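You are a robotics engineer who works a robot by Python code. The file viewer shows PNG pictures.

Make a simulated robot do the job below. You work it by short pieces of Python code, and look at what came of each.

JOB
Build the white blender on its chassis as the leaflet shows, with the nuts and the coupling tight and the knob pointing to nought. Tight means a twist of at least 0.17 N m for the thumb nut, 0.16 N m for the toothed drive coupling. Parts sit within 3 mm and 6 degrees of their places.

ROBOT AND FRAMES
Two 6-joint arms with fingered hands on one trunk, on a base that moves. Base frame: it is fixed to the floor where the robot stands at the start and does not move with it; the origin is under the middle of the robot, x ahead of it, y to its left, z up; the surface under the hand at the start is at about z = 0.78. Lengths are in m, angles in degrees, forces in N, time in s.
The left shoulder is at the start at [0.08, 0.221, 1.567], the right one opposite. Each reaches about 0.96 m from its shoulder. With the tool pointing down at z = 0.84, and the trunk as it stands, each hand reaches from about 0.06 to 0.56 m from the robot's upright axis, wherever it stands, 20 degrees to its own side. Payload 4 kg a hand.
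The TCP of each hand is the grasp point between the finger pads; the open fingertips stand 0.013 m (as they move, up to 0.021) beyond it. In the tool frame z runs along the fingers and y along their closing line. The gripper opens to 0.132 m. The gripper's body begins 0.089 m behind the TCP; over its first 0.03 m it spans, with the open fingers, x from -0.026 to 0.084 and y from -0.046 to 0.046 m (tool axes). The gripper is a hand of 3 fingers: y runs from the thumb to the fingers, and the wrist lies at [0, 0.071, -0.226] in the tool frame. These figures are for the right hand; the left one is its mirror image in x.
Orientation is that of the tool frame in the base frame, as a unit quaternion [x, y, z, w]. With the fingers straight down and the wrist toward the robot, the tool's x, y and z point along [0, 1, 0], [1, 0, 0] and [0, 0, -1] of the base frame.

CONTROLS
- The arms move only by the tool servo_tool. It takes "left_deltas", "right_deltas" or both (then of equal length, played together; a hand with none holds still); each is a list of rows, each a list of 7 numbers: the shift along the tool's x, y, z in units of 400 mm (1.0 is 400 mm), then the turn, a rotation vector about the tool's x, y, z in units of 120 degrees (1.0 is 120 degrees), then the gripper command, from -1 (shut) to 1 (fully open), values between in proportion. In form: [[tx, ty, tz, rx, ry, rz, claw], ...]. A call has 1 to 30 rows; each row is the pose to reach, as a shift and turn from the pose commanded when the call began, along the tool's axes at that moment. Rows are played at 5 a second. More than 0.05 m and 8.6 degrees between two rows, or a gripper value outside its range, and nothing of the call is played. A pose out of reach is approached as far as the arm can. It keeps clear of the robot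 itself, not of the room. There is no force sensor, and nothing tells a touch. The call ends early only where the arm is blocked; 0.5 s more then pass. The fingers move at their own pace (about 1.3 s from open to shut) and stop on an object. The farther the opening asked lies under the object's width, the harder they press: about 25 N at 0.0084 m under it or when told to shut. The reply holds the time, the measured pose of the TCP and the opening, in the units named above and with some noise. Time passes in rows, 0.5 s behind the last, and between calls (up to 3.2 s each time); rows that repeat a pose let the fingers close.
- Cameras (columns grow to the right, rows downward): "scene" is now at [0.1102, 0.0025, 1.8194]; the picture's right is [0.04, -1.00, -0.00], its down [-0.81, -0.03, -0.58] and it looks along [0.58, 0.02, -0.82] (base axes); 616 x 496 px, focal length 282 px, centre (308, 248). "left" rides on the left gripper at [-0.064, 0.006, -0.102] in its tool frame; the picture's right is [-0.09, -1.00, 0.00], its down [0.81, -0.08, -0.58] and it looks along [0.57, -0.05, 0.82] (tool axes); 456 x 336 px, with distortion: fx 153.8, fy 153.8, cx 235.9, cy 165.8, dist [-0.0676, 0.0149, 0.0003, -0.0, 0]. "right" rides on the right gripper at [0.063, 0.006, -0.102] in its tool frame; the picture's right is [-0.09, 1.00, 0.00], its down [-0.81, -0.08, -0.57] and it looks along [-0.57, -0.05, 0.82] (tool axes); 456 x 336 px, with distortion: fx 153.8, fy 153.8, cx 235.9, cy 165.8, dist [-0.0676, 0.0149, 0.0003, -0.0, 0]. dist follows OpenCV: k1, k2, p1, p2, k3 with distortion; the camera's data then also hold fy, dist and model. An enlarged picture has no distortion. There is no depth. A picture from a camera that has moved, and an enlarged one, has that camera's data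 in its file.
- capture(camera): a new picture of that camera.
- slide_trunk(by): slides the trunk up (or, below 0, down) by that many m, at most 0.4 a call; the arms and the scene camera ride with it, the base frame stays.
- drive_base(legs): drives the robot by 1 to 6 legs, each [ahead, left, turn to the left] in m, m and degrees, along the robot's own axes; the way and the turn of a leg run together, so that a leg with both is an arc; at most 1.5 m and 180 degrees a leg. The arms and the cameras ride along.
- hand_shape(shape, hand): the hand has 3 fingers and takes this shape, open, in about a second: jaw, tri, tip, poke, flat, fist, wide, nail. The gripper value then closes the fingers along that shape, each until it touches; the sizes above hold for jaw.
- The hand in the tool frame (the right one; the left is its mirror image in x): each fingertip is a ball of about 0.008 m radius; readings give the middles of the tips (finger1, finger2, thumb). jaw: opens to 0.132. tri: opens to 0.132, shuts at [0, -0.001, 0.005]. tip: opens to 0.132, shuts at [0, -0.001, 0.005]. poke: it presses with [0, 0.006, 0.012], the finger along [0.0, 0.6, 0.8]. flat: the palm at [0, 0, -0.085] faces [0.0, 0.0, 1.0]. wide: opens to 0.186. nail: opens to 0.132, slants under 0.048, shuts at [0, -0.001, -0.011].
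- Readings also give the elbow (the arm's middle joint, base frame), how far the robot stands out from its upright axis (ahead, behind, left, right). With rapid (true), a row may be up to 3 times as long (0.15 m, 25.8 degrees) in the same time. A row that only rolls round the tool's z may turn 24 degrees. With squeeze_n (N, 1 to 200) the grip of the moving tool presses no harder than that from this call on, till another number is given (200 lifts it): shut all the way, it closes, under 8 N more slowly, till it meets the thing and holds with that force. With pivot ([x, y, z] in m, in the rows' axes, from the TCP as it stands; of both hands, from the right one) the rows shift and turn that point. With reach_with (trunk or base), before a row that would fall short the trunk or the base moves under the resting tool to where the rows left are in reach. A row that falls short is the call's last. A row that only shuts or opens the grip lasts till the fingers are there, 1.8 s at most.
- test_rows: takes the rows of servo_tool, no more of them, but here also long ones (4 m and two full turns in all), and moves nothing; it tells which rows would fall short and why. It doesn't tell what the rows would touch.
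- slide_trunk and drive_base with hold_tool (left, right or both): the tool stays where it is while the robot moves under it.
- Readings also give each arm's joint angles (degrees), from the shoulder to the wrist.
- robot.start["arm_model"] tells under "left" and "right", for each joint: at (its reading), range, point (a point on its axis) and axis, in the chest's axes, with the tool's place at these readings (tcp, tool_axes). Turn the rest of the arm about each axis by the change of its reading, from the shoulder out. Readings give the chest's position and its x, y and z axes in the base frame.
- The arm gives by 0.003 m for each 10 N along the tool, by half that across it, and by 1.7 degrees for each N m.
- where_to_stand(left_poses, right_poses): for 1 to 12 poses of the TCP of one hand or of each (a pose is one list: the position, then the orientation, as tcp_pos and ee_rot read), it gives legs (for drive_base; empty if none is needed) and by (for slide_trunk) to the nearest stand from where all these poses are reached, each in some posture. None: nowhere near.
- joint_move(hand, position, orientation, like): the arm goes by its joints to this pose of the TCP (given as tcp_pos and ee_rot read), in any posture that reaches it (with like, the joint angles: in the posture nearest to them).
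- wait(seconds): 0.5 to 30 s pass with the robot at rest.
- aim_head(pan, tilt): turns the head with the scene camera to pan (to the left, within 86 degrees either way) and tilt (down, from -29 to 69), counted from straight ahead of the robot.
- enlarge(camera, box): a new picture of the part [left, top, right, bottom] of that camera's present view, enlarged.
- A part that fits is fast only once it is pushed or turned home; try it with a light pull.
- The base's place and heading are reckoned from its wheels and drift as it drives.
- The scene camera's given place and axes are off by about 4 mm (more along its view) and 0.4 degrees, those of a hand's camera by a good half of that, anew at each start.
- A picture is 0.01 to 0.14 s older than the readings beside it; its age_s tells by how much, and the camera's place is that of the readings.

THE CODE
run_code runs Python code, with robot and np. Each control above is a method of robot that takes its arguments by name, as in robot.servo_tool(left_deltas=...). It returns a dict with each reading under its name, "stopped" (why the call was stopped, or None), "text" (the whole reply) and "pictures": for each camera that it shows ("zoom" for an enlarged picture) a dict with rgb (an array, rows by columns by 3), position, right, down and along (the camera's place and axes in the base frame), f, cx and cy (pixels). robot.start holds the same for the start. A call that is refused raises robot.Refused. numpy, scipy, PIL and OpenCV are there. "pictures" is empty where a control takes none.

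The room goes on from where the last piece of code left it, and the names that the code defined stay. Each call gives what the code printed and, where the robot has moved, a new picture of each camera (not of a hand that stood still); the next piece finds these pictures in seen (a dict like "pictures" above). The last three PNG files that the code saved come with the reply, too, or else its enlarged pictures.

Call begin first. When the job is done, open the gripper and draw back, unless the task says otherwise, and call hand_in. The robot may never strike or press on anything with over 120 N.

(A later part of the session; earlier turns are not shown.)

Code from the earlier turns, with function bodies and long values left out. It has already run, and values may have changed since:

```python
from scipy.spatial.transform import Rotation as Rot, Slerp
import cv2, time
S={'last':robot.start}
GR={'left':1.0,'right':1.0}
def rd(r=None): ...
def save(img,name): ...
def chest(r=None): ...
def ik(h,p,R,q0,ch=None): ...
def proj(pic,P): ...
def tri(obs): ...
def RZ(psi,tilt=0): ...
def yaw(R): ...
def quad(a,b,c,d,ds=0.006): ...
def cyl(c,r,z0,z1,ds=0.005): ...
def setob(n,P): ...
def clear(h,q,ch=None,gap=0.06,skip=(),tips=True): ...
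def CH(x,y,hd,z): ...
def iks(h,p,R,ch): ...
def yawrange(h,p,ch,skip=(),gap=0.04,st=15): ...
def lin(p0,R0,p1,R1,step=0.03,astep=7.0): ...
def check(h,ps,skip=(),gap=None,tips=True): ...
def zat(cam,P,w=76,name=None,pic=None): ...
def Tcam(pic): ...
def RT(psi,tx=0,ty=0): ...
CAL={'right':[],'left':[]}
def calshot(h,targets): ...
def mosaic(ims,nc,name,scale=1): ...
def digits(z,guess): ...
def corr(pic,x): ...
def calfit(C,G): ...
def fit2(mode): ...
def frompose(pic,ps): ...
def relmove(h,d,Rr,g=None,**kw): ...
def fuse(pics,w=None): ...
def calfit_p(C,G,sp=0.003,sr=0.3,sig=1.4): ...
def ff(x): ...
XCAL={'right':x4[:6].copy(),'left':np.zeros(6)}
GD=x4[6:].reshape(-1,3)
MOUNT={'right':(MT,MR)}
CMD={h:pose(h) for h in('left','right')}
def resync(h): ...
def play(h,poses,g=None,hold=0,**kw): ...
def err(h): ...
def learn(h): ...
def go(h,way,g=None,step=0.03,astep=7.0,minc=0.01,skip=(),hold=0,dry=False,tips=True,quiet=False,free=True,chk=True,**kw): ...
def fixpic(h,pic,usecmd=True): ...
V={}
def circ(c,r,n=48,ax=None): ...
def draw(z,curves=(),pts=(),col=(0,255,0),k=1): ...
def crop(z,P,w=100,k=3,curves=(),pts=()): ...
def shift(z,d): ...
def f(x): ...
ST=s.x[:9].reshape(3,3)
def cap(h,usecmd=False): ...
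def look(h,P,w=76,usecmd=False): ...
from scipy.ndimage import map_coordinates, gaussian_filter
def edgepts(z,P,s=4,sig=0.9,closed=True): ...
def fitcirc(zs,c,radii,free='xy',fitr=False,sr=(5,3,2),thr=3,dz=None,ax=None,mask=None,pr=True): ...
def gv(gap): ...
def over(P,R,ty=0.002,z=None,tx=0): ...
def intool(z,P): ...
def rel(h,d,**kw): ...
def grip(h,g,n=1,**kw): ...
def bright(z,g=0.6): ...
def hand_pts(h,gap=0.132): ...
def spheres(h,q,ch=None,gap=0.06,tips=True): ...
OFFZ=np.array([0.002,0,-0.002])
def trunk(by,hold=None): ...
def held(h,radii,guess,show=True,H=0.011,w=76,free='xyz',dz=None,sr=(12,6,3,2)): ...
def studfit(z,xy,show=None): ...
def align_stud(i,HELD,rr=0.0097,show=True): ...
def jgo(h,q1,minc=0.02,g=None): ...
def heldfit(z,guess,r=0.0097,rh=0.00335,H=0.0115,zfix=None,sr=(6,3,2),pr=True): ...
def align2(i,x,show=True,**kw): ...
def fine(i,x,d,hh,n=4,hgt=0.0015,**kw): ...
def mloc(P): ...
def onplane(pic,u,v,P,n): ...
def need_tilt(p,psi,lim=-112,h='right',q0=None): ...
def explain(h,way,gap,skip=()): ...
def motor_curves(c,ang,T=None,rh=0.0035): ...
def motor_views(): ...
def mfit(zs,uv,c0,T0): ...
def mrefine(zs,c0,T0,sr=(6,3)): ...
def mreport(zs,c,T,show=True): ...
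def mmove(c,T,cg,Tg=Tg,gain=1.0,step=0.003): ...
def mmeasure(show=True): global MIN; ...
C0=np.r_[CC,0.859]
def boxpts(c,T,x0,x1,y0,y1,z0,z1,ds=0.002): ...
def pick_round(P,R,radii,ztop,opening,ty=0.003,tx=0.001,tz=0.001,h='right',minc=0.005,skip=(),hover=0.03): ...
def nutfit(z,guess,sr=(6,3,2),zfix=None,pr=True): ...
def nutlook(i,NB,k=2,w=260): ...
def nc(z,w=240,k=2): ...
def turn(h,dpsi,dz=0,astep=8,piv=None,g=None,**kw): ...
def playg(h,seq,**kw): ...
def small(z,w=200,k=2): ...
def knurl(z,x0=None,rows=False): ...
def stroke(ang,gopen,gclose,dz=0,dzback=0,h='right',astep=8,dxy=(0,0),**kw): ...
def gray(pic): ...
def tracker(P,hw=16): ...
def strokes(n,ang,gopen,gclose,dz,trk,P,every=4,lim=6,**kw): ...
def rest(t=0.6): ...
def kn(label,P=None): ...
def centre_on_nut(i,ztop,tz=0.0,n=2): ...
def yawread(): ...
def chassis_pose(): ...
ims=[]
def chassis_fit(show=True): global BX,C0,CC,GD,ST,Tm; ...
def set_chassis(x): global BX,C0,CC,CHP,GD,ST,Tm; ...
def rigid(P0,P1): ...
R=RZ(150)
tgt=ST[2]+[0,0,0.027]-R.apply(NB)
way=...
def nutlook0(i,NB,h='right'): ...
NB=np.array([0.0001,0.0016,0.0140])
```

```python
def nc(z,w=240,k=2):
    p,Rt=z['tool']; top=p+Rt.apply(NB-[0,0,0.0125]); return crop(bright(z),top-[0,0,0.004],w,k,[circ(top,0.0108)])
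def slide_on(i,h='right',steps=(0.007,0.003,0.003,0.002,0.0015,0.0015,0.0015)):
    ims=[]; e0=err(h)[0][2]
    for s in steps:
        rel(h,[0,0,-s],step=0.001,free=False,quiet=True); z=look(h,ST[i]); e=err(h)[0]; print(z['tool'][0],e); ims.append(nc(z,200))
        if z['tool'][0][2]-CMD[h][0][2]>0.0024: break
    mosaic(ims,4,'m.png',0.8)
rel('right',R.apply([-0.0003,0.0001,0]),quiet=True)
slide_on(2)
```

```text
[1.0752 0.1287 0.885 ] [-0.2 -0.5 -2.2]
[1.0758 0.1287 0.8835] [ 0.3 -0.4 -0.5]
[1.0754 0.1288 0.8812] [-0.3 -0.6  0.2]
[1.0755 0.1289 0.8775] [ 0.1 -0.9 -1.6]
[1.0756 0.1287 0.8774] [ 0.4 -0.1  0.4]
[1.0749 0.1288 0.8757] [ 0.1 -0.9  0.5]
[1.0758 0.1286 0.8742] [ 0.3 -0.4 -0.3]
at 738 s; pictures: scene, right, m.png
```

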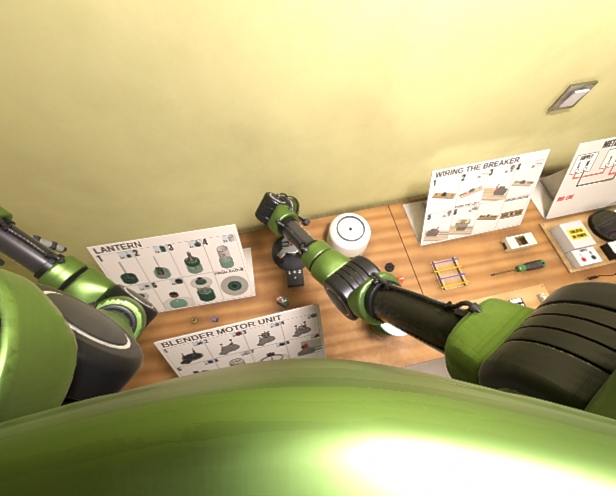

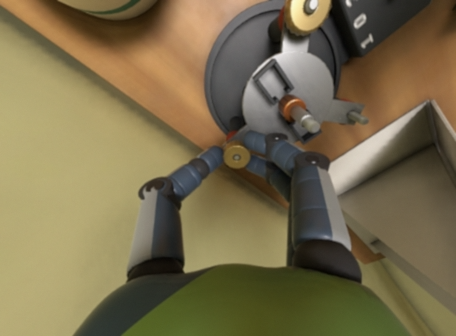

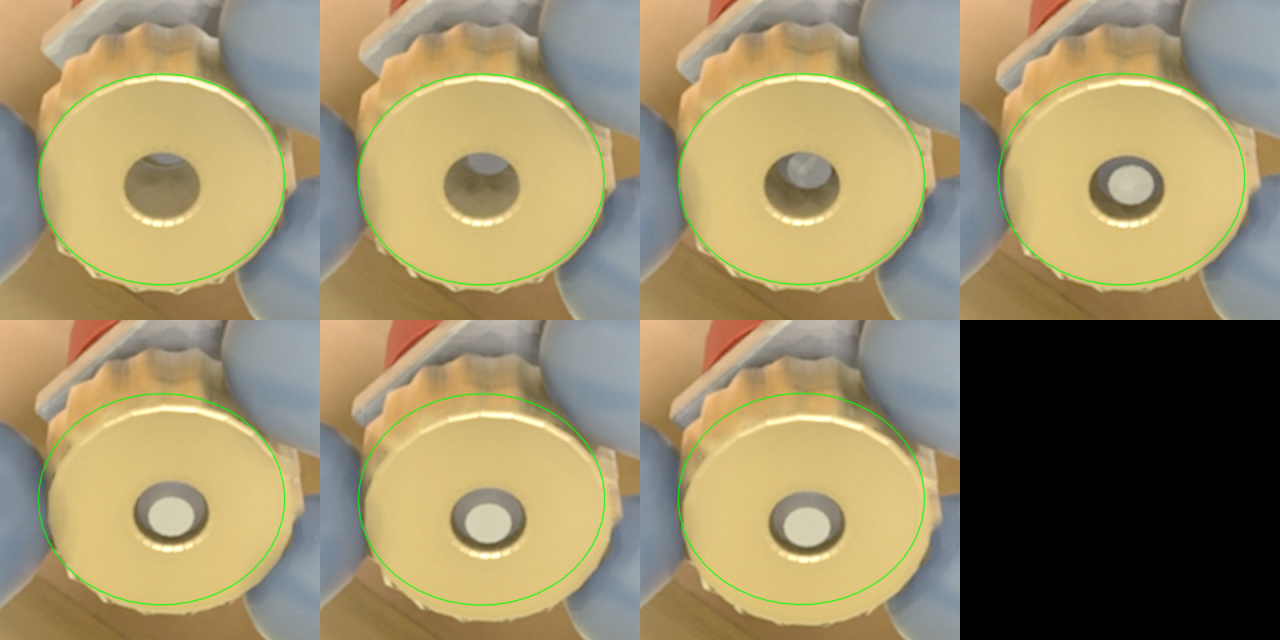

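```python
def turnrange(h,P,psis,bz,gap=0.028,skip=('chassis','motorplate'),q=None):
    c_,A=chest(); ch=(np.r_[c_[:2],bz],A); out=[]; q0=S['last'][h+'_joint angles'] if q is None else q
    for psi in psis:
        R=RZ(psi); q,e=ik(h,over(P,R,0.0022)-OFFZ,R,q0,ch)
        if e<0.5: q0=q; cl=clear(h,q,ch,gap,skip=skip); out.append('%d:%d%s(%d,%d)'%(psi,cl[0]*1000,cl[1][:5],q[3],q[5]))
        else: out.append('%d:-'%psi)
    print(bz,' '.join(out))
for bz in(1.533,1.50,1.48,1.46): turnrange('right',np.r_[ST[2][:2],0.872],range(150,59,-10),bz)
```

```text
1.533 150:2shaft(46,-64) 140:10holde(41,-69) 130:12holde(35,-73) 120:15holde(25,-76) 110:- 100:- 90:- 80:- 70:- 60:-
1.5 150:2shaft(56,-69) 140:10holde(52,-75) 130:12holde(47,-80) 120:15holde(42,-84) 110:19holde(35,-88) 100:16wall(26,-90) 90:- 80:- 70:- 60:-
1.48 150:2shaft(61,-72) 140:10holde(57,-78) 130:12holde(53,-83) 120:15holde(48,-88) 110:19holde(43,-92) 100:16wall(36,-96) 90:4wall(29,-98) 80:-7wall(16,-96) 70:- 60:-
1.46 150:2shaft(65,-75) 140:10holde(61,-81) 130:12holde(57,-86) 120:15holde(53,-91) 110:19holde(48,-96) 100:16wall(43,-100) 90:4wall(38,-103) 80:-7wall(32,-105) 70:-18wall(24,-105) 60:-
at 738 s; pictures: none, as the robot has not moved
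```

```python
turn('right',-28,dz=-0.0001,astep=5); rest(0.5)
rel('right',[0,0,0.002],free=False,quiet=True)
grip('right',gv(0.030),2)
trunk(-0.042,'right')
z,c=centre_on_nut(2,0.8757,n=3); save(draw(bright(z),[circ(c,0.0104)]),'a.png'); print(S['last']['chest position'],yaw(CMD['right'][1]))
```

```text
gap 0.0296 [[0.0118, 0.0224, 0.0055], [-0.0118, 0.0223, 0.0065], [-0.0003, -0.0233, 0.0047]] 
left clear after (0.054, 'leafB', 'fore')
None [0.5122, 0.0619, 1.4875]
nut in tool [-1.12  2.08  0.26] [1.0739 0.1307 0.8757]
nut in tool [-0.2   2.61  0.51] [1.074  0.1304 0.8757]
nut in tool [0.24 1.73 0.02] [1.0745 0.1308 0.8757]
[0.5122, 0.0619, 1.4875] 122.04824972740946
at 748 s; pictures: scene, right, left, a.png
```

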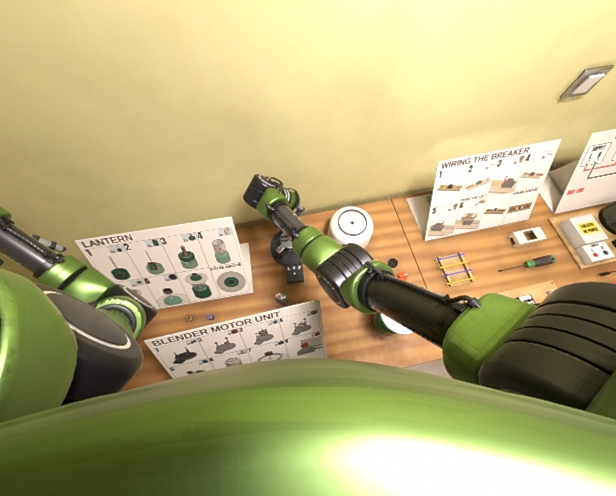

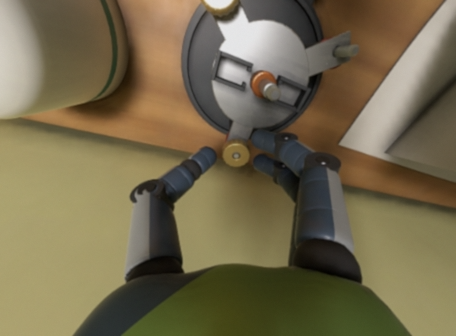

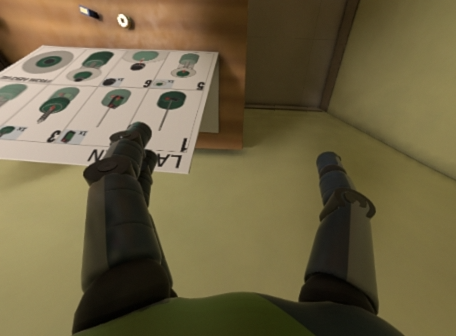

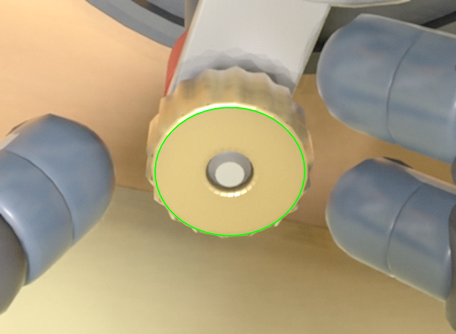

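```python
grip('right',gv(0.0155),4,squeeze_n=7); turn('right',96-yaw(CMD['right'][1])); rest(0.5); print(*err('right'))
trk=tracker(C0+[0,0,0.03],hw=22)
strokes(14,-50,0.027,0.0155,-0.00011,trk,ST[2],every=5)
```

```text
gap 0.0159 [[0.012, 0.0161, 0.0055], [-0.012, 0.0153, 0.0047], [-0.0008, -0.0164, 0.0041]] 
[-0.1  0.3  0.3] [-0.12 -0.03  0.19]
0 [-1.3 -0.3 -1.4] -0.04 0.0159 (0, 2, 0.99)
1 [-0.2 -0.4 -0.7] -0.27 0.0158 (0, 1, 0.99)
2 [ 0.1 -0.1 -0.8] -0.04 0.0164 (0, 0, 0.99)
3 [ 0.2 -0.8 -1.3] -0.38 0.0178 (1, 0, 0.99)
4 [-0.3 -0.6 -0.7] 0.07 0.0165 (1, 1, 0.99)
5 [-0.5 -1.9 -0.4] 0.19 0.0179 (2, 1, 0.99)
6 [-0.1 -0.5 -0.2] -0.04 0.0178 (1, 1, 0.99)
7 [-0.9 -1.3  0.6] 0.07 0.0169 (2, 1, 0.99)
8 [-0.7  0.1 -0.5] -0.27 0.0172 (1, 2, 0.99)
9 [-0.4  0.2 -0.2] -0.27 0.0178 (1, 1, 0.98)
10 [-0.4  0.4 -0.8] 0.07 0.0191 (1, 1, 0.98)
11 [ 0.4  0.1 -0.3] -0.04 0.017 (1, 1, 0.98)
12 [-0.  -0.  -0.2] -0.16 0.0174 (1, 1, 0.99)
13 [ 0.6 -0.  -0.3] -0.15 0.0167 (0, 0, 0.98)
[1.0759 0.1285 0.8739]
at 836 s; pictures: scene, right, m.png
```

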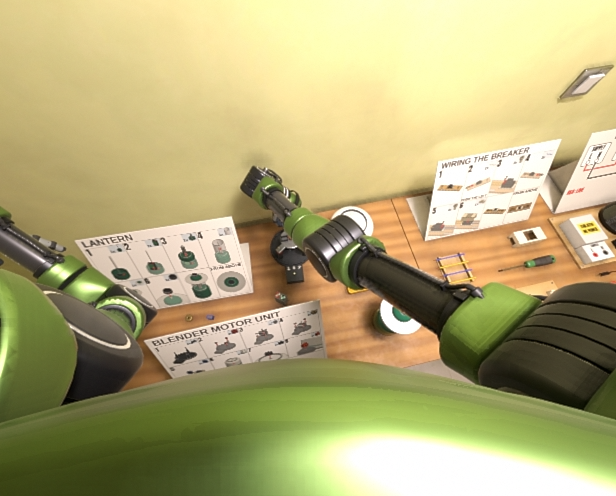

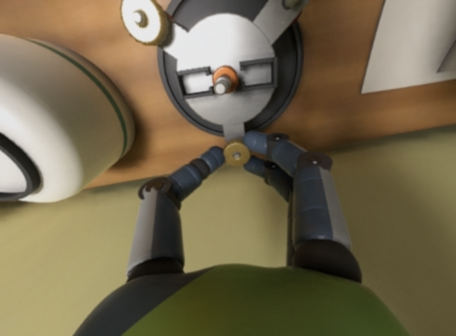

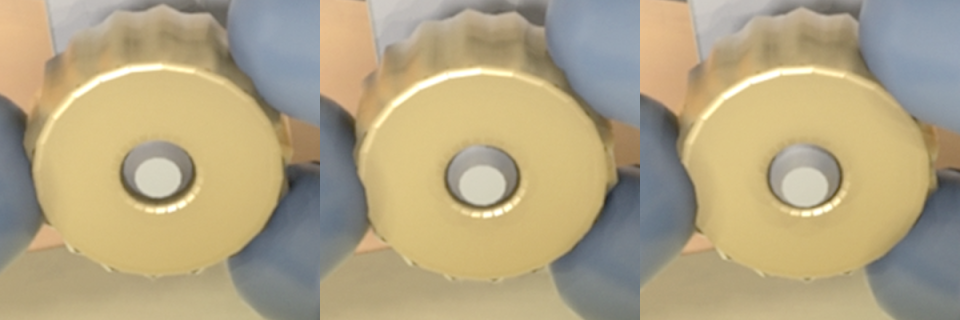

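```python
strokes(16,-50,0.027,0.0155,-0.00015,trk,ST[2],every=4,lim=5)
```

```text
0 [ 0.3 -0.5 -0.6] -0.04 0.0189 (0, 1, 0.97)
1 [-0.1 -1.4  0.1] -0.04 0.0174 (0, 1, 0.98)
2 [-0.2 -1.7 -0.1] 0.19 0.0174 (1, 1, 0.99)
3 [-0.9 -0.6 -1. ] -0.15 0.02 (0, 2, 0.98)
4 [-0.8 -0.7 -1. ] -0.27 0.0191 (1, 2, 0.98)
5 [ 0.2 -0.9  0.5] -0.04 0.0182 (1, 1, 0.99)
6 [-1.4 -1.8 -0.1] -0.27 0.0188 (1, 2, 0.98)
7 [-1.1 -1.8 -0.2] -0.27 0.0172 (1, 1, 0.98)
8 [-1.2 -1.5  0.1] -0.04 0.0169 (1, 2, 0.98)
9 [-0.  -0.6 -0.2] 0.07 0.0144 (1, 1, 0.98)
10 [-0.  -0.3 -0.4] -0.04 0.0168 (0, 1, 0.99)
11 [-0.2 -0.7  0.1] -0.04 0.0165 (0, 1, 0.98)
12 [-0.  -0.8  0.1] -0.04 0.0166 (0, 1, 0.98)
13 [-0.2 -0.9  0.2] -0.04 0.0191 (1, 1, 0.98)
14 [-0.1 -2.1  0.6] -0.04 0.0142 (1, 1, 0.99)
15 [-0.7 -0.7  1.1] 0.07 0.0163 (0, 3, 0.98)
[1.0749 0.1277 0.8732]
at 936 s; pictures: scene, m.png
```

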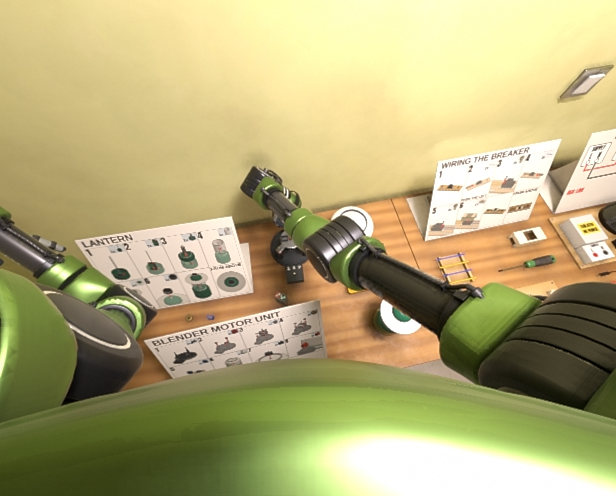

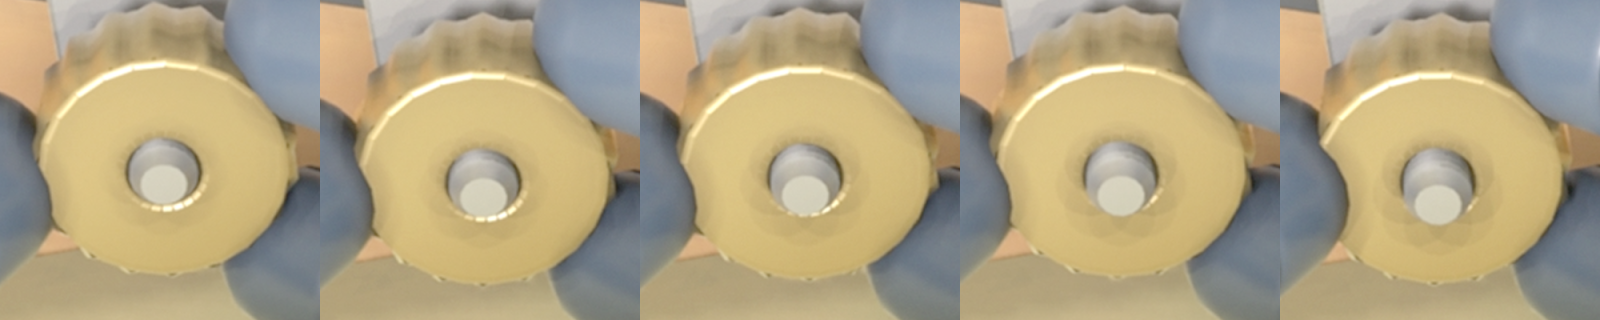

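```python
grip('right',gv(0.028),2); z,c=centre_on_nut(2,0.8722,tz=0.0005,n=3); grip('right',gv(0.0155),3); rest(0.5)
trk=tracker(C0+[0,0,0.03],hw=22)
strokes(4,-50,0.027,0.0155,0,trk,ST[2],every=1,lim=4)
```

```text
gap 0.0293 [[0.0111, 0.0219, 0.0047], [-0.012, 0.0213, 0.0049], [0.0002, -0.0235, 0.0043]] 
nut in tool [-0.43  2.19  1.22] [1.0752 0.1303 0.8722]
nut in tool [ 2.12  1.99 -2.41] [1.0742 0.1301 0.8722]
nut in tool [0.39 0.83 0.44] [1.0737 0.1301 0.8722]
gap 0.0172 [[0.0119, 0.0153, 0.0052], [-0.0124, 0.0147, 0.0047], [-0.0006, -0.0166, 0.0034]] 
0 [-0.2  0.9  1.9] -0.15 0.0184 (1, 1, 0.99)
1 [-1.3 -0.   1.3] -0.04 0.0191 (2, 2, 0.99)
2 [-1.1  1.  -0.3] 0.19 0.0176 (1, 2, 0.99)
3 [-0.1  0.2  0.1] -0.04 0.0187 (1, 1, 0.99)
[1.0749 0.1273 0.8739]
at 969 s; pictures: scene, m.png
```

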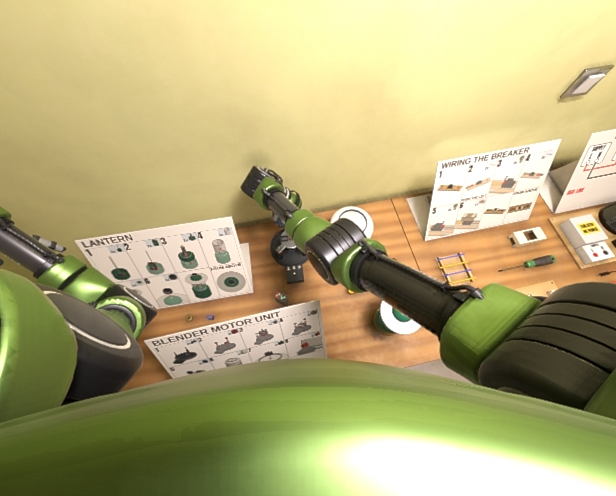

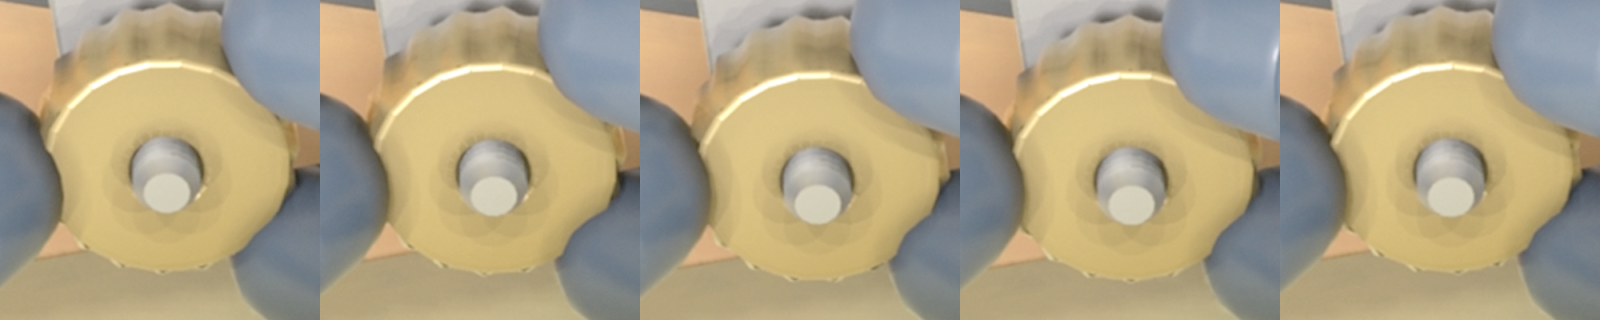

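```python
def knurl(z,ztop=0.872,a0=-60,a1=25,h='right',i=2):
    "unwrap the nut's side in WORLD-fixed angles round the viewing direction"
    p,Rt=z['tool']; c,_=fitcirc([bright(z)],np.r_[ST[i][:2],ztop],[0.0105,0.0035],sr=(20,10,5,3),pr=False)
    sx=1 if h=='right' else -1; a=np.radians(np.arange(a0,a1,0.25)); out=[]; g=bright(z)['rgb'].astype(float)
    for dz in np.linspace(-0.001,0.0135,36):
        P=c+Rt.apply(np.c_[sx*0.0117*np.cos(a),0.0117*np.sin(a),a*0+dz]); uv=proj(z,P)
        out.append(np.stack([map_coordinates(g[...,k],[uv[:,1],uv[:,0]],order=1) for k in range(3)],-1))
    return np.repeat(np.array(out)[::-1],2,0),intool(z,c)
def kn(label,i,h='right',ztop=0.872):
    rest(0.5); z=look(h,ST[i]); U,t=knurl(z,ztop,h=h,i=i); U=np.ascontiguousarray(U.astype('uint8')); cv2.putText(U,label,(2,68),0,0.4,(255,0,0),1)
    for xx in range(0,U.shape[1],40): U[:4,xx]=(0,255,0)
    ims.append(U); print(label,*err(h),(t*1000).round(1)); return z
rel('right',[0,0,-0.0007],free=False,quiet=True)
ims=[]; kn('0',2)
for k in range(4):
    stroke(-50,0.027,0.0155); s=trk(); z=kn(str(k+1),2); print(s)
    if np.hypot(*s[:2])>4: break
mosaic(ims,1,'m.png',1.5); save(small(z),'a.png')
```

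```text
0 [-0.1 -0.   0.6] [ 0.11 -0.02  0.07] [-0.5  3.1  2. ]
1 [-1.5 -0.2  0.6] [-0.35  0.07 -0.16] [-2.5  3.1  1.6]
(2, 4, 0.97)
at 977 s; pictures: scene, m.png, a.png
```

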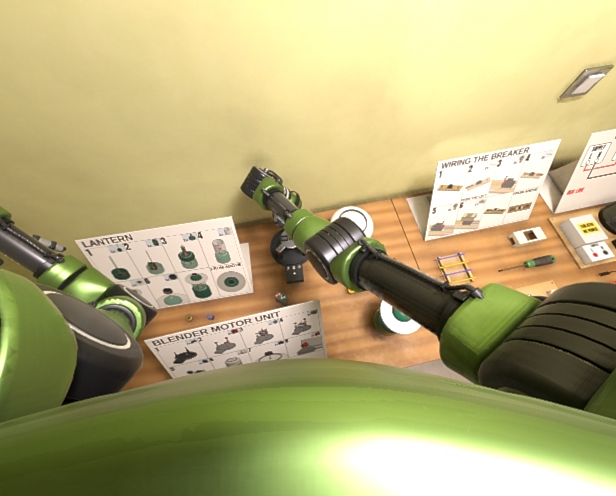

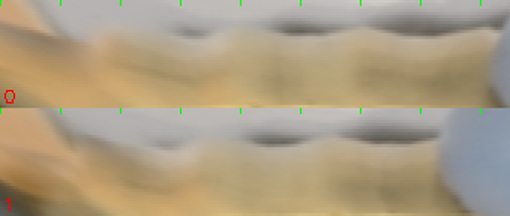

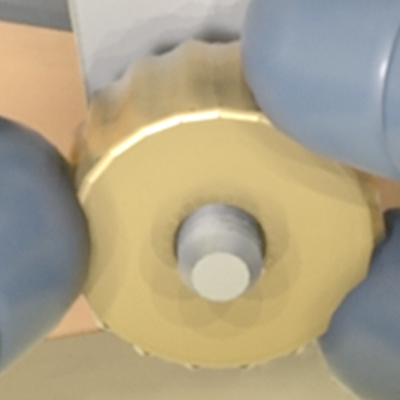

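```python
def recentre(i,h='right',ztop=0.872,tz=0.0003,gain=0.8,zg=0.5,tx=0.0005):
    z=look(h,ST[i]); c,_=fitcirc([bright(z)],np.r_[ST[i][:2],ztop],[0.0105,0.0035],sr=(20,10,5,3),pr=False); t=intool(z,c)
    d=(t-[tx,0.0022,tz])*[gain,gain,zg]; print('  nut in tool',(t*1000).round(1),c); return z['tool'][1].apply(d)
def stroke2(i,ang,gclose,h='right',gopen=0.028,ztop=0.872,astep=8,**kw):
    "open, turn back, recentre, close, turn"
    p0,R0=CMD[h]; playg(h,[(p0,R0,gv(gopen))]*2); turn(h,-ang); rest(0.5)
    d=recentre(i,h,ztop,tx=0.0005 if h=='right' else -0.0005); p0,R0=CMD[h]; p0=p0+d
    playg(h,[(p0,R0,gv(gopen))]*3+[(p0,R0,gv(gclose))]*4,**kw); turn(h,ang,astep=astep)
ims=ims[-1:]
for k in range(4):
    stroke2(2,-48,0.0155); z=kn(str(k+2),2); s=trk(); print(s)
    if np.hypot(*s[:2])>7: break
mosaic(ims,1,'m.png',1.5); save(small(z),'a.png')
```

```text
nut in tool [-1.8  3.7  2.4] [1.0741 0.131  0.872 ]
2 [ 0.8 -1.3 -0.1] [-0.12  0.08  0.07] [ 0.5  1.8 -0.4]
(-1, 1, 0.98)
  nut in tool [0.3 1.9 0.9] [1.0746 0.1308 0.872 ]
3 [-0.3  0.2 -0.3] [-0.   -0.03 -0.04] [ 0.8  1.6 -0.4]
(-2, 0, 0.98)
  nut in tool [0.2 3.6 0.4] [1.0745 0.1305 0.872 ]
4 [ 1.1 -0.1  1.1] [ 0.   -0.14 -0.27] [ 0.4  0.2 -0.1]
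(-5, 0, 0.96)
  nut in tool [0.8 1.5 0.4] [1.0752 0.1311 0.872 ]
5 [ 1.1  0.2 -0.1] [-0.   -0.03 -0.15] [ 0.9  0.7 -0.7]
(-4, 0, 0.97)
at 1010 s; pictures: scene, right, m.png, a.png
```

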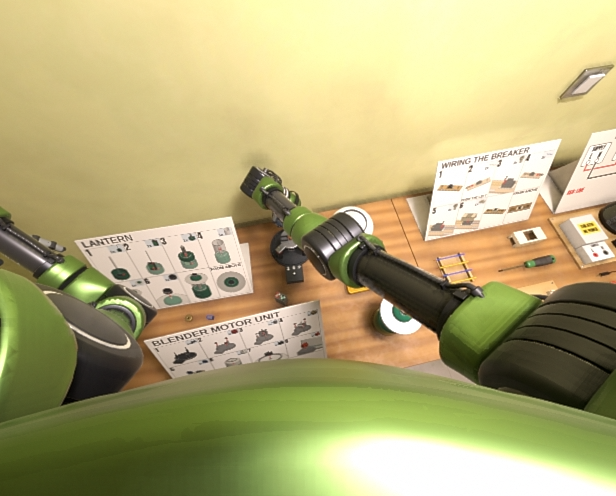

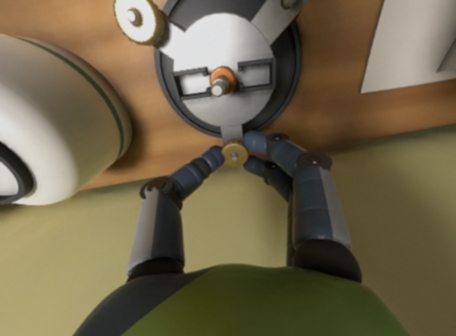

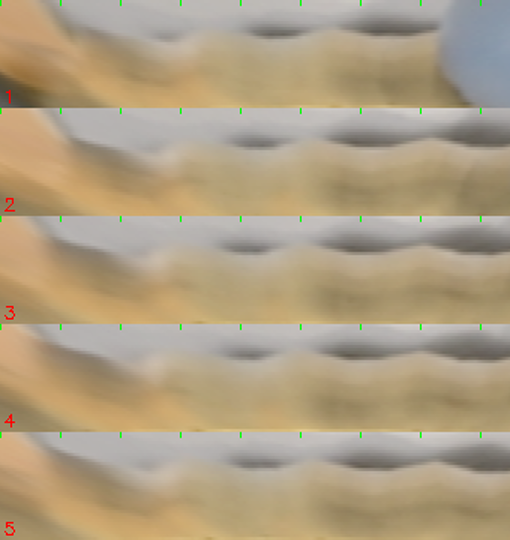

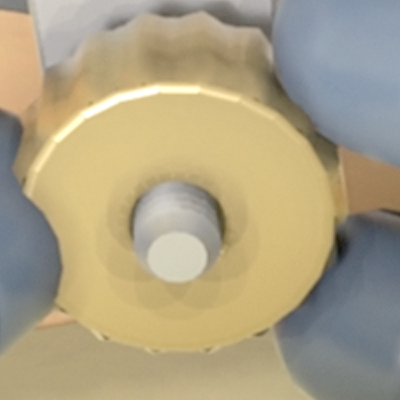

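```python
def steptest(i,gclose,n=5,da=-6,back=35,h='right',**kw):
    global ims
    p0,R0=CMD[h]; playg(h,[(p0,R0,gv(0.028))]*2); turn(h,back); rest(0.5)
    d=recentre(i,h,tx=0.0005 if h=='right' else -0.0005); p0,R0=CMD[h]; p0=p0+d
    playg(h,[(p0,R0,gv(0.028))]*3+[(p0,R0,gv(gclose))]*4,**kw); ims=[]; kn('c',i,h)
    for k in range(n):
        turn(h,da); z=kn('t%d'%(k+1),i,h)
    mosaic(ims,2,'m.png',1.5); return z
z=steptest(2,0.0155); print(trk(),yaw(CMD['right'][1]))
```

```text
nut in tool [ 1.2  1.3 -0.4] [1.0742 0.1304 0.872 ]
c [-0.8 -0.5 -0.1] [-0.15  0.08 -0.14] [ 0.7  2.1 -0.3]
t1 [-0.8 -0.5 -0.1] [-0.18  0.19  0.02] [0.3 2.  0.1]
t2 [-0.4 -0.2 -0.1] [-0.14  0.08  0.18] [ 1.   2.  -0.1]
t3 [-0.5 -0.1 -0.1] [-0.27  0.17 -0.16] [ 0.9  1.8 -0.1]
t4 [ 0.7 -1.1  0.6] [-0.13  0.08  0.02] [0.7 2.3 0.1]
t5 [ 0.6 -0.8  0.4] [-0.15  0.31  0.14] [ 0.8  2.1 -0.1]
(8, -1, 0.88) 100.99999999999997
at 1023 s; pictures: scene, right, m.png
```

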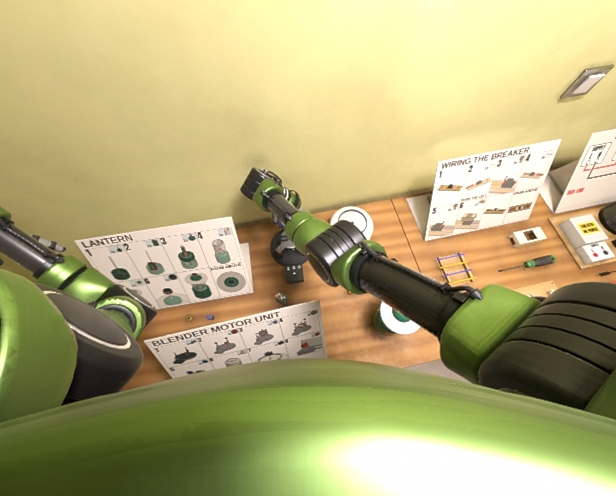

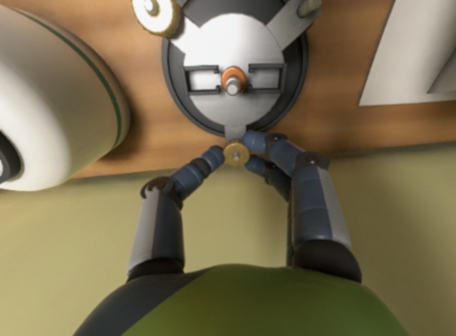

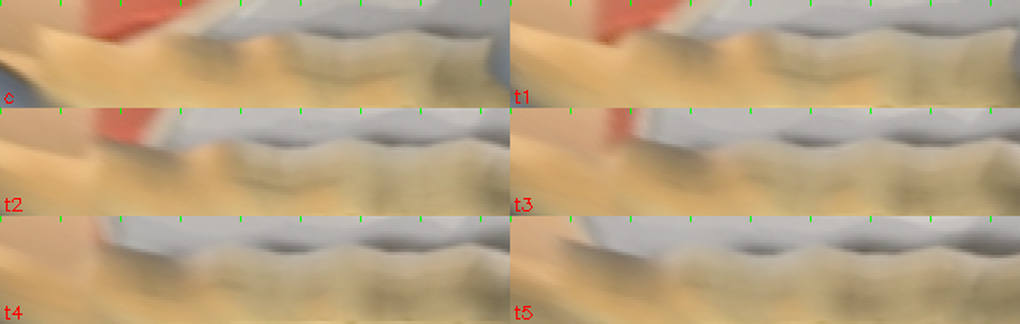

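```python
turn('right',8); grip('right',gv(0.03),2); turn('right',15)
rel('right',[0,0,0.06],step=0.012)
go('right',[([1.04,0.08,0.97],RT(130)),([0.99,0.05,0.98],RT(130))],g=gv(0.07))
z,W=chassis_fit(); print((W-GD)*1000)
go('right',[([0.97,-0.10,1.0],RT(135)),([0.95,-0.20,1.04],RT(140))])
trunk(0.098,'right'); rd()
```

```text
gap 0.0294 [[0.0119, 0.0226, 0.0048], [-0.0118, 0.0227, 0.0054], [0.0001, -0.0232, 0.004]] 
err [-0.7 -1.4 -0. ] [-0.01 -0.36 -0.03] gap 0.0294
check ((0.024, 'shaft', 'hand1'), 0.0, 8, array([ -37.,   11.,    0.,   99.,  -41., -103., -106.]))
err [0.4 1.5 1.1] [-0.05  0.47 -0.01] gap 0.0689
[[0.8838 0.4936 0.0728]
 [0.836  0.4535 0.    ]
 [0.8052 0.4084 0.0361]]
check ((0.054, 'leafB', 'fore'), 0.0, 5, array([  -1.,   -6.,    0.,  129.,  -25.,  -91., -147.]))
err [-1.8 -1.2 -0.9] [ 0.06  0.15 -0.2 ] gap 0.0692
left clear after (0.102, 'wall', 'hand19')
None [0.5121, 0.0602, 1.5844]
left [0.8556, 0.7407, 1.196] [0.997, 0.067, -0.022, 0.03] gap 0.1321 jaw J [55.1, 24.8, 0.0, 100.5, -26.0, -97.1, -148.0]
right [0.9483, -0.2008, 1.0395] [-0.421, 0.907, 0.001, -0.001] gap 0.0692 jaw J [-1.1, -11.0, 0.0, 116.9, -25.8, -75.1, -139.1]
t 1036.0 stopped None base [0.5104, 0.0582, -0.0] chest [0.5121, 0.0602, 1.5844] trunk [-0.838, 0.002]
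at 1036 s; pictures: scene, right, left, 1367_zoom.png
```

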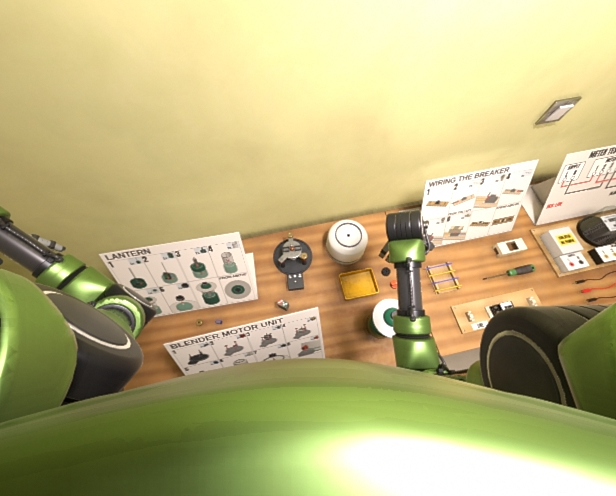

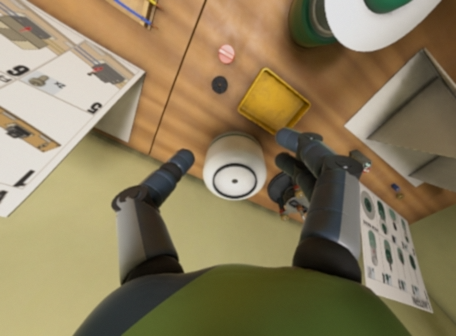

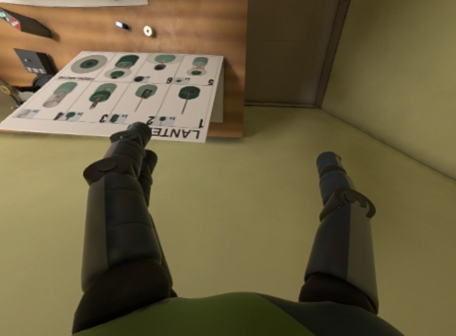

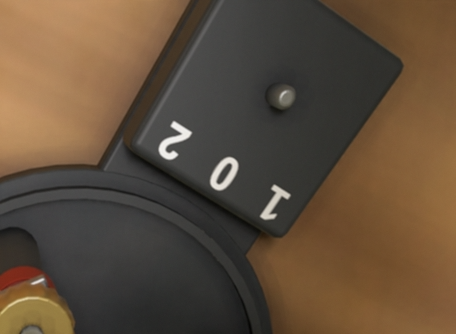

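```python
resync('left'); grip('left',0.3,1)
setob('nuts',np.vstack([cyl(P,0.012,0.859,0.877) for P in ST]))
go('left',[([0.85,0.45,1.17],RT(-110)),([0.90,0.17,1.13],RT(-125)),([0.93,0.11,1.0],RT(-110))])
CAL['left']=[]
poses=[([0.93,0.11,1.0],RT(-110)),([0.94,0.10,0.95],RT(-110)),([0.94,0.08,0.95],RT(-135,0,-10)),([0.93,0.10,0.95],RT(-95,0,12)),([0.92,0.10,0.94],RT(-60,-14)),([0.93,0.10,0.95],RT(-20,-22,-5)),([0.93,0.10,0.95],RT(15,-18,8)),([0.93,0.10,0.94],RT(55,-5)),([0.92,0.11,0.94],RT(85)),([0.95,0.10,0.97],RT(100,0,-14)),([0.92,0.12,0.95],RT(80,10,12)),([0.96,0.11,1.0],RT(90))]
for p,R in poses:
    try:
        go('left',[(p,R)],minc=0.012); calshot('left',[GD[1]])
    except Exception as e: print('skip',p,e)
mosaic([c['z'][0]['rgb'] for c in CAL['left']],4,'cal.png',0.7)
```

```text
gap 0.086 [[-0.0115, 0.0512, 0.0053], [0.0122, 0.0508, 0.0045], [-0.001, -0.0515, 0.0048]] 
check ((0.09, 'leafB', 'fore'), 0.0, 7, array([ -37.,    2.,    0.,   97.,  -40., -108.,  -83.]))
err [ 3.1 -0.4  1.5] [ 0.04  0.23 -0.17] gap 0.086
check ((0.089, 'leafB', 'fore'), 0.0, 1, array([ -37.,    2.,    0.,   97.,  -40., -108.,  -83.]))
err [-0.3  0.1 -0.2] [ 0.09 -0.13  0.42] gap 0.086
check ((0.06, 'nuts', 'hand0'), 0.0, 6, array([ -37.,    4.,    0.,   86.,  -39., -101.,  -77.]))
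err [ 0.6  0.7 -0.3] [ 0.  -0.   0.3] gap 0.086
check ((0.045, 'shaft', 'hand0'), 0.0, 6, array([ -40.,    8.,    0.,   81.,  -41.,  -94., -100.]))
err [-0.2 -0.1  1.2] [-0.23  0.15  0.08] gap 0.086
check ((0.048, 'shaft', 'hand0'), 0.0, 7, array([ -40.,   -0.,    0.,   90.,  -39., -104.,  -55.]))
err [ 0.3 -1.5 -0.5] [ 0.08  0.28 -0.06] gap 0.086
check ((0.065, 'nuts', 'hand1'), 0.0, 5, array([ -30.,    1.,    0.,   90.,  -14., -113.,  -33.]))
err [-0.6 -0.8 -0.7] [ 0.07  0.06 -0.22] gap 0.086
check ((0.06, 'shaft', 'hand1'), 0.0, 7, array([ -25.,   -3.,    0.,   96.,    7., -110.,    6.]))
err [0.  0.6 1.1] [ 0.09  0.06 -0.21] gap 0.086
check ((0.054, 'shaft', 'hand2'), 0.0, 8, array([ -32.,    4.,    0.,   88.,   12., -112.,   51.]))
err [-0.2 -0.9  0.5] [-0.18 -0.09 -0.09] gap 0.086
check ((0.045, 'shaft', 'hand2'), 0.0, 4, array([-20.,   2.,   0.,  88.,  34., -98.,  78.]))
err [ 1.2 -1.  -0.3] [-0.13 -0.19  0.15] gap 0.086
check ((0.053, 'shaft', 'hand2'), 0.0, 4, array([-16.,  -5.,   0.,  94.,  40., -82.,  99.]))
err [ 0.2  1.1 -0.3] [-0.    0.   -0.16] gap 0.086
check ((0.063, 'nuts', 'hand2'), 0.0, 7, array([-22., -10.,   0., 103.,  30., -63., 111.]))
err [ 0.7 -0.1  0.4] [-0.1   0.04  0.16] gap 0.086
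check ((0.054, 'nuts', 'hand2'), 0.0, 8, array([ -9.,   3.,   0.,  84.,  50., -97.,  96.]))
err [0.5 0.5 0.5] [-0.07  0.09  0.04] gap 0.086
check ((0.069, 'nuts', 'hand2'), 0.0, 6, array([-15.,   0.,   0.,  99.,  38., -88., 107.]))
err [ 0.6 -0.3  0.3] [ 0.   -0.23  0.23] gap 0.086
at 1078 s; pictures: scene, left, cal.png
```

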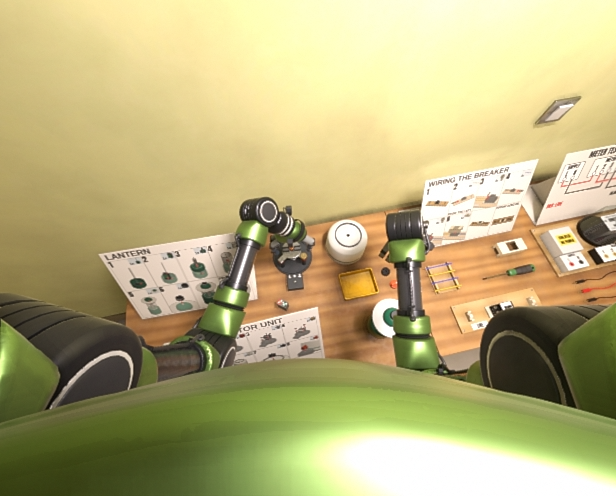

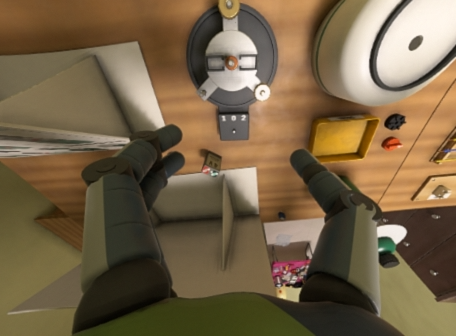

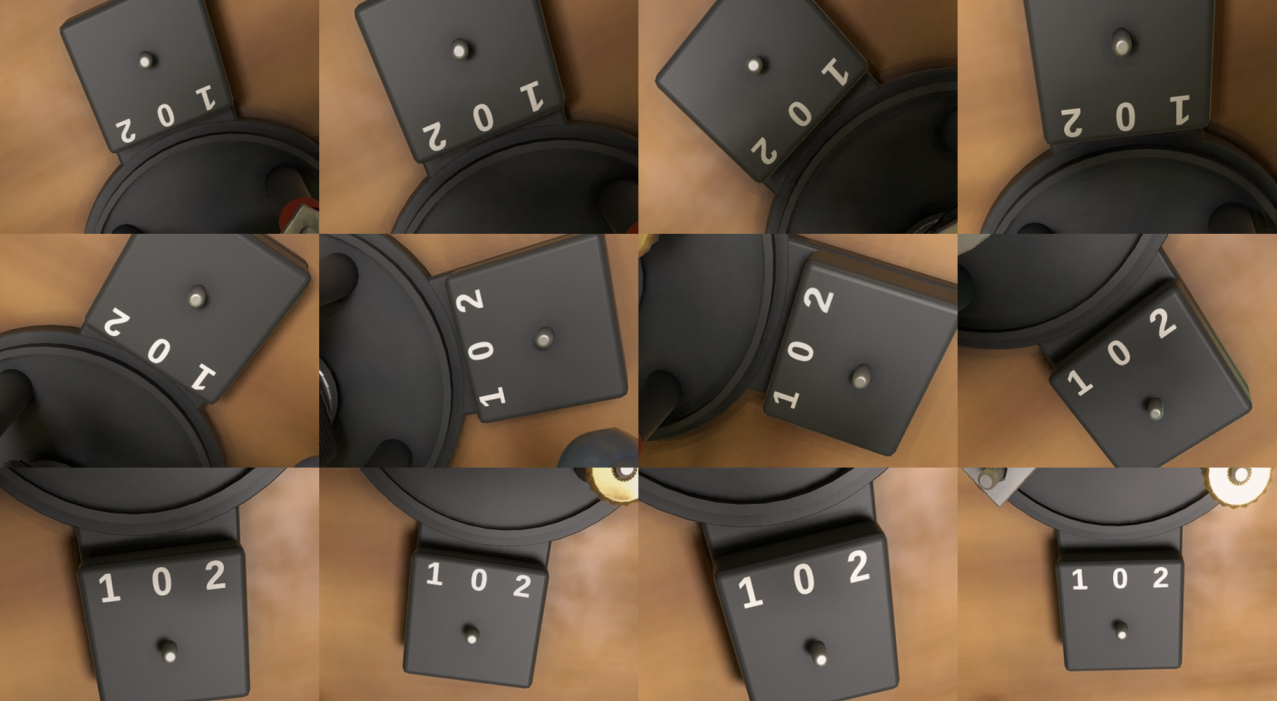

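```python
CL=CAL['left']
MTl=np.mean([c['pose'][1].inv().apply(Tcam(c['pic'])[0]-c['pose'][0]) for c in CL],0)
MRl=Rot.from_matrix([c['pose'][1].inv().as_matrix()@Tcam(c['pic'])[1] for c in CL]).mean(); print(MTl,np.degrees((MRl*MOUNT['left'][1].inv()).as_rotvec()))
def fp(h,pic,ps):
    p,R=ps; q=dict(pic); q['position']=p+R.apply(MOUNT[h][0]); q['right'],q['down'],q['along']=(R*MOUNT[h][1]).as_matrix().T; return q
C4=[dict(z=[fuse([c['z'][0],fp('left',c['z'][0],c['pose'])])],uv=digits(c['z'][0],GD)) for c in CL]
xl=calfit(C4,GD); xl=calfit_p(C4,GD); print(GD)
```

```text
[-0.0633  0.0057 -0.102 ] [-0.0221  0.0057  0.0297]
dt mm [-0.1256 -1.72    2.9181] dr deg [-0.601  -0.0119 -0.5992] sd [0.5481 0.5761 0.4482 2.1367 1.9294 2.0069]
[[0.9261 0.1309 0.811 ]
 [0.9291 0.1123 0.811 ]
 [0.9313 0.0936 0.8109]]
[[ 0.2 -0.9  0.1 -1.1  0.2 -1.2]
 [ 1.6 -0.2  1.4 -0.2  1.6  0. ]
 [ 0.3  1.   0.1  1.3  0.1  1.3]
 [-1.6  0.3 -1.9  0.3 -2.   0.4]
 [ 0.2  0.7  0.   0.6 -0.3  0.4]
 [ 0.7 -1.9  0.6 -1.9  0.7 -2.1]
 [ 0.9  1.2  0.8  1.5  0.7  1.3]
 [-0.9 -0.7 -1.  -0.1 -0.9  0.3]
 [ 0.7 -0.6  0.5 -0.8  0.5 -0.9]
 [-0.6 -0.7 -0.8 -0.9 -1.1 -0.9]
 [-0.2  0.2 -0.3 -0.  -0.3 -0.1]
 [ 0.1  1.4 -0.1  1.5 -0.3  1.4]]
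dt mm [-2.165  -0.0507  2.029 ] dr deg [-0.2436  0.35   -0.2898] sd [0.5255 0.5512 0.6863 2.008  2.1584 2.9419 0.1336 0.1736 0.7825 0.0981 0.1182 0.7817] chi 0.6967757919198561
[[0.9263 0.1314 0.8097]
 [0.9292 0.1125 0.8097]
 [0.9314 0.0936 0.8096]]
[[0.9258 0.131  0.8096]
 [0.9286 0.1122 0.8097]
 [0.9307 0.0934 0.8096]]
at 1078 s; pictures: none, as the robot has not moved
```

```python
XCAL['left']=xl[:6].copy()
N3=np.array([0.757,0.463,0.795]); B2=np.array([0.762,0.390,0.80])
go('left',[([0.88,0.17,1.09],RT(105)),([0.80,0.30,1.10],RT(125))],g=gv(0.04))
V['gA']=cap('left'); V['gAz']=look('left',(N3+B2)/2,100)
go('left',[([0.78,0.47,1.10],RT(150))])
V['gB']=cap('left'); V['gBz']=look('left',(N3+B2)/2,100)
TL=np.array([0.668,0.447,1.044]); TR=np.array([0.768,0.030,1.046])
LB=np.array([[0.515,0.415,0.78],[0.616,0.002,0.78],TR,TL]); LL=np.array([[0.777,0.673,0.78],[0.85,0.248,0.78],[1.006,0.273,1.042],[0.94,0.70,1.04]])
def dens(P,n=20): return np.vstack([np.linspace(a,b,n) for a,b in zip(P,np.roll(P,-1,0))])
mosaic([draw(bright(V[k]),[dens(LB),dens(LL)],k=1.5) for k in('gA','gB')]+[draw(bright(V[k]),[dens(LL)],k=1.5) for k in('gAz','gBz')],2,'m.png')
```

```text
check ((0.071, 'leafB', 'hand1'), 0.0, 7, array([  25.,  -29.,    0.,  140.,   40., -100.,  112.]))
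STOP None ["left hand out of reach, approached as far as the arm can: row 11 (row 11: the arm would meet the robot's body; short by 0.021 m and 3.0 degrees)"]
Traceback (most recent call last):
  File "code141", line 4, in <module>
    go('left',[([0.88,0.17,1.09],RT(105)),([0.80,0.30,1.10],RT(125))],g=gv(0.04))
    ~~^^^^^^^^^^^^^^^^^^^^^^^^^^^^^^^^^^^^^^^^^^^^^^^^^^^^^^^^^^^^^^^^^^^^^^^^^^^
  File "code33", line 46, in go
    r=play(h,ps,g,hold,**kw); r=rest(0.5)
  File "code33", line 25, in play
    print('STOP',r['stopped'],[l for l in r['text'].split('\n') if 'reach' in l]); resync(h); raise Exception('stopped')
                                                                                              ^^^^^^^^^^^^^^^^^^^^^^^^^^
Exception: stopped
at 1081 s; pictures: scene, left
```

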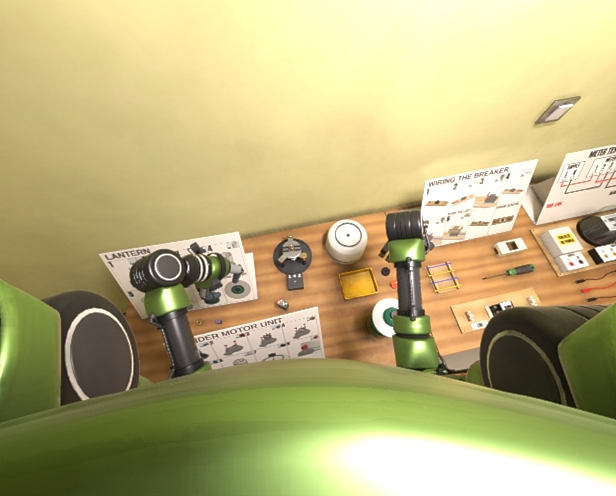

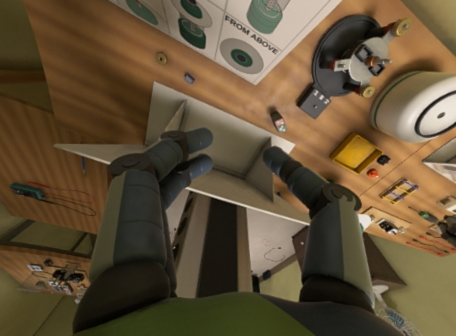

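```python
rest(); rd(); resync('left')
V['gA']=cap('left'); V['gAz']=look('left',(N3+B2)/2,100)
TL=np.array([0.668,0.447,1.044]); TR=np.array([0.768,0.030,1.046])
LB=np.array([[0.515,0.415,0.78],[0.616,0.002,0.78],TR,TL]); LL=np.array([[0.777,0.673,0.78],[0.85,0.248,0.78],[1.006,0.273,1.042],[0.94,0.70,1.04]])
def dens(P,n=20): return np.vstack([np.linspace(a,b,n) for a,b in zip(P,np.roll(P,-1,0))])
def rowtest(h,way):
    p0,R0=CMD[h]; rows=[]; pp,RR=p0,R0
    for p,R in way:
        R=RR if R is None else (R if isinstance(R,Rot) else RZ(R)); p=np.array(pp if p is None else p,float); pp,RR=p,R
        rows.append([float(x) for x in list(R0.inv().apply(p-p0)/0.4)+list(np.degrees((R0.inv()*R).as_rotvec())/120)+[GR[h]]])
    r=robot.test_rows(**{h+'_deltas':rows}); return r['text']
V['gAl']=look('left',TL,100); V['gAr']=look('left',TR,100)
mosaic([draw(bright(V[k]),[dens(LB),dens(LL)],k=1.4) for k in('gA','gAz','gAl','gAr')],2,'m.png')
print(rowtest('left',[([0.84,0.40,1.11],RT(125)),([0.82,0.50,1.11],RT(135))]))
```

```text
left [0.8101, 0.2826, 1.0982] [-0.278, 0.961, -0.002, 0.0] gap 0.0392 jaw J [19.3, -27.6, 0.0, 139.0, 39.4, -98.2, 113.7]
right [0.9489, -0.2016, 1.0386] [-0.421, 0.907, 0.001, -0.001] gap 0.0692 jaw J [-1.1, -10.9, 0.0, 116.7, -25.8, -75.2, -139.1]
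t 1081.2 stopped None base [0.5104, 0.0582, -0.0] chest [0.5108, 0.0586, 1.5846] trunk [-0.838, 0.002]
code34:15: RuntimeWarning: invalid value encountered in cast
  uv=(proj(z,c)+0.5)*k-0.5; cv2.polylines(im,[np.round(uv*16).astype(np.int32)],True,col,1,cv2.LINE_AA,4)
Traceback (most recent call last):
  File "code142", line 14, in <module>
    mosaic([draw(bright(V[k]),[dens(LB),dens(LL)],k=1.4) for k in('gA','gAz','gAl','gAr')],2,'m.png')
    ~~~~~~^^^^^^^^^^^^^^^^^^^^^^^^^^^^^^^^^^^^^^^^^^^^^^^^^^^^^^^^^^^^^^^^^^^^^^^^^^^^^^^^^^^^^^^^^^^
  File "code25", line 19, in mosaic
    M=np.vstack([np.hstack(ims[i:i+nc]) for i in range(0,len(ims),nc)])
                 ~~~~~~~~~^^^^^^^^^^^^^
ValueError: all the input array dimensions except for the concatenation axis must match exactly, but along dimension 0, the array at index 0 has size 470 and the array at index 1 has size 468
at 1081 s; pictures: scene, 1442_zoom.png, 1444_zoom.png, 1446_zoom.png
```

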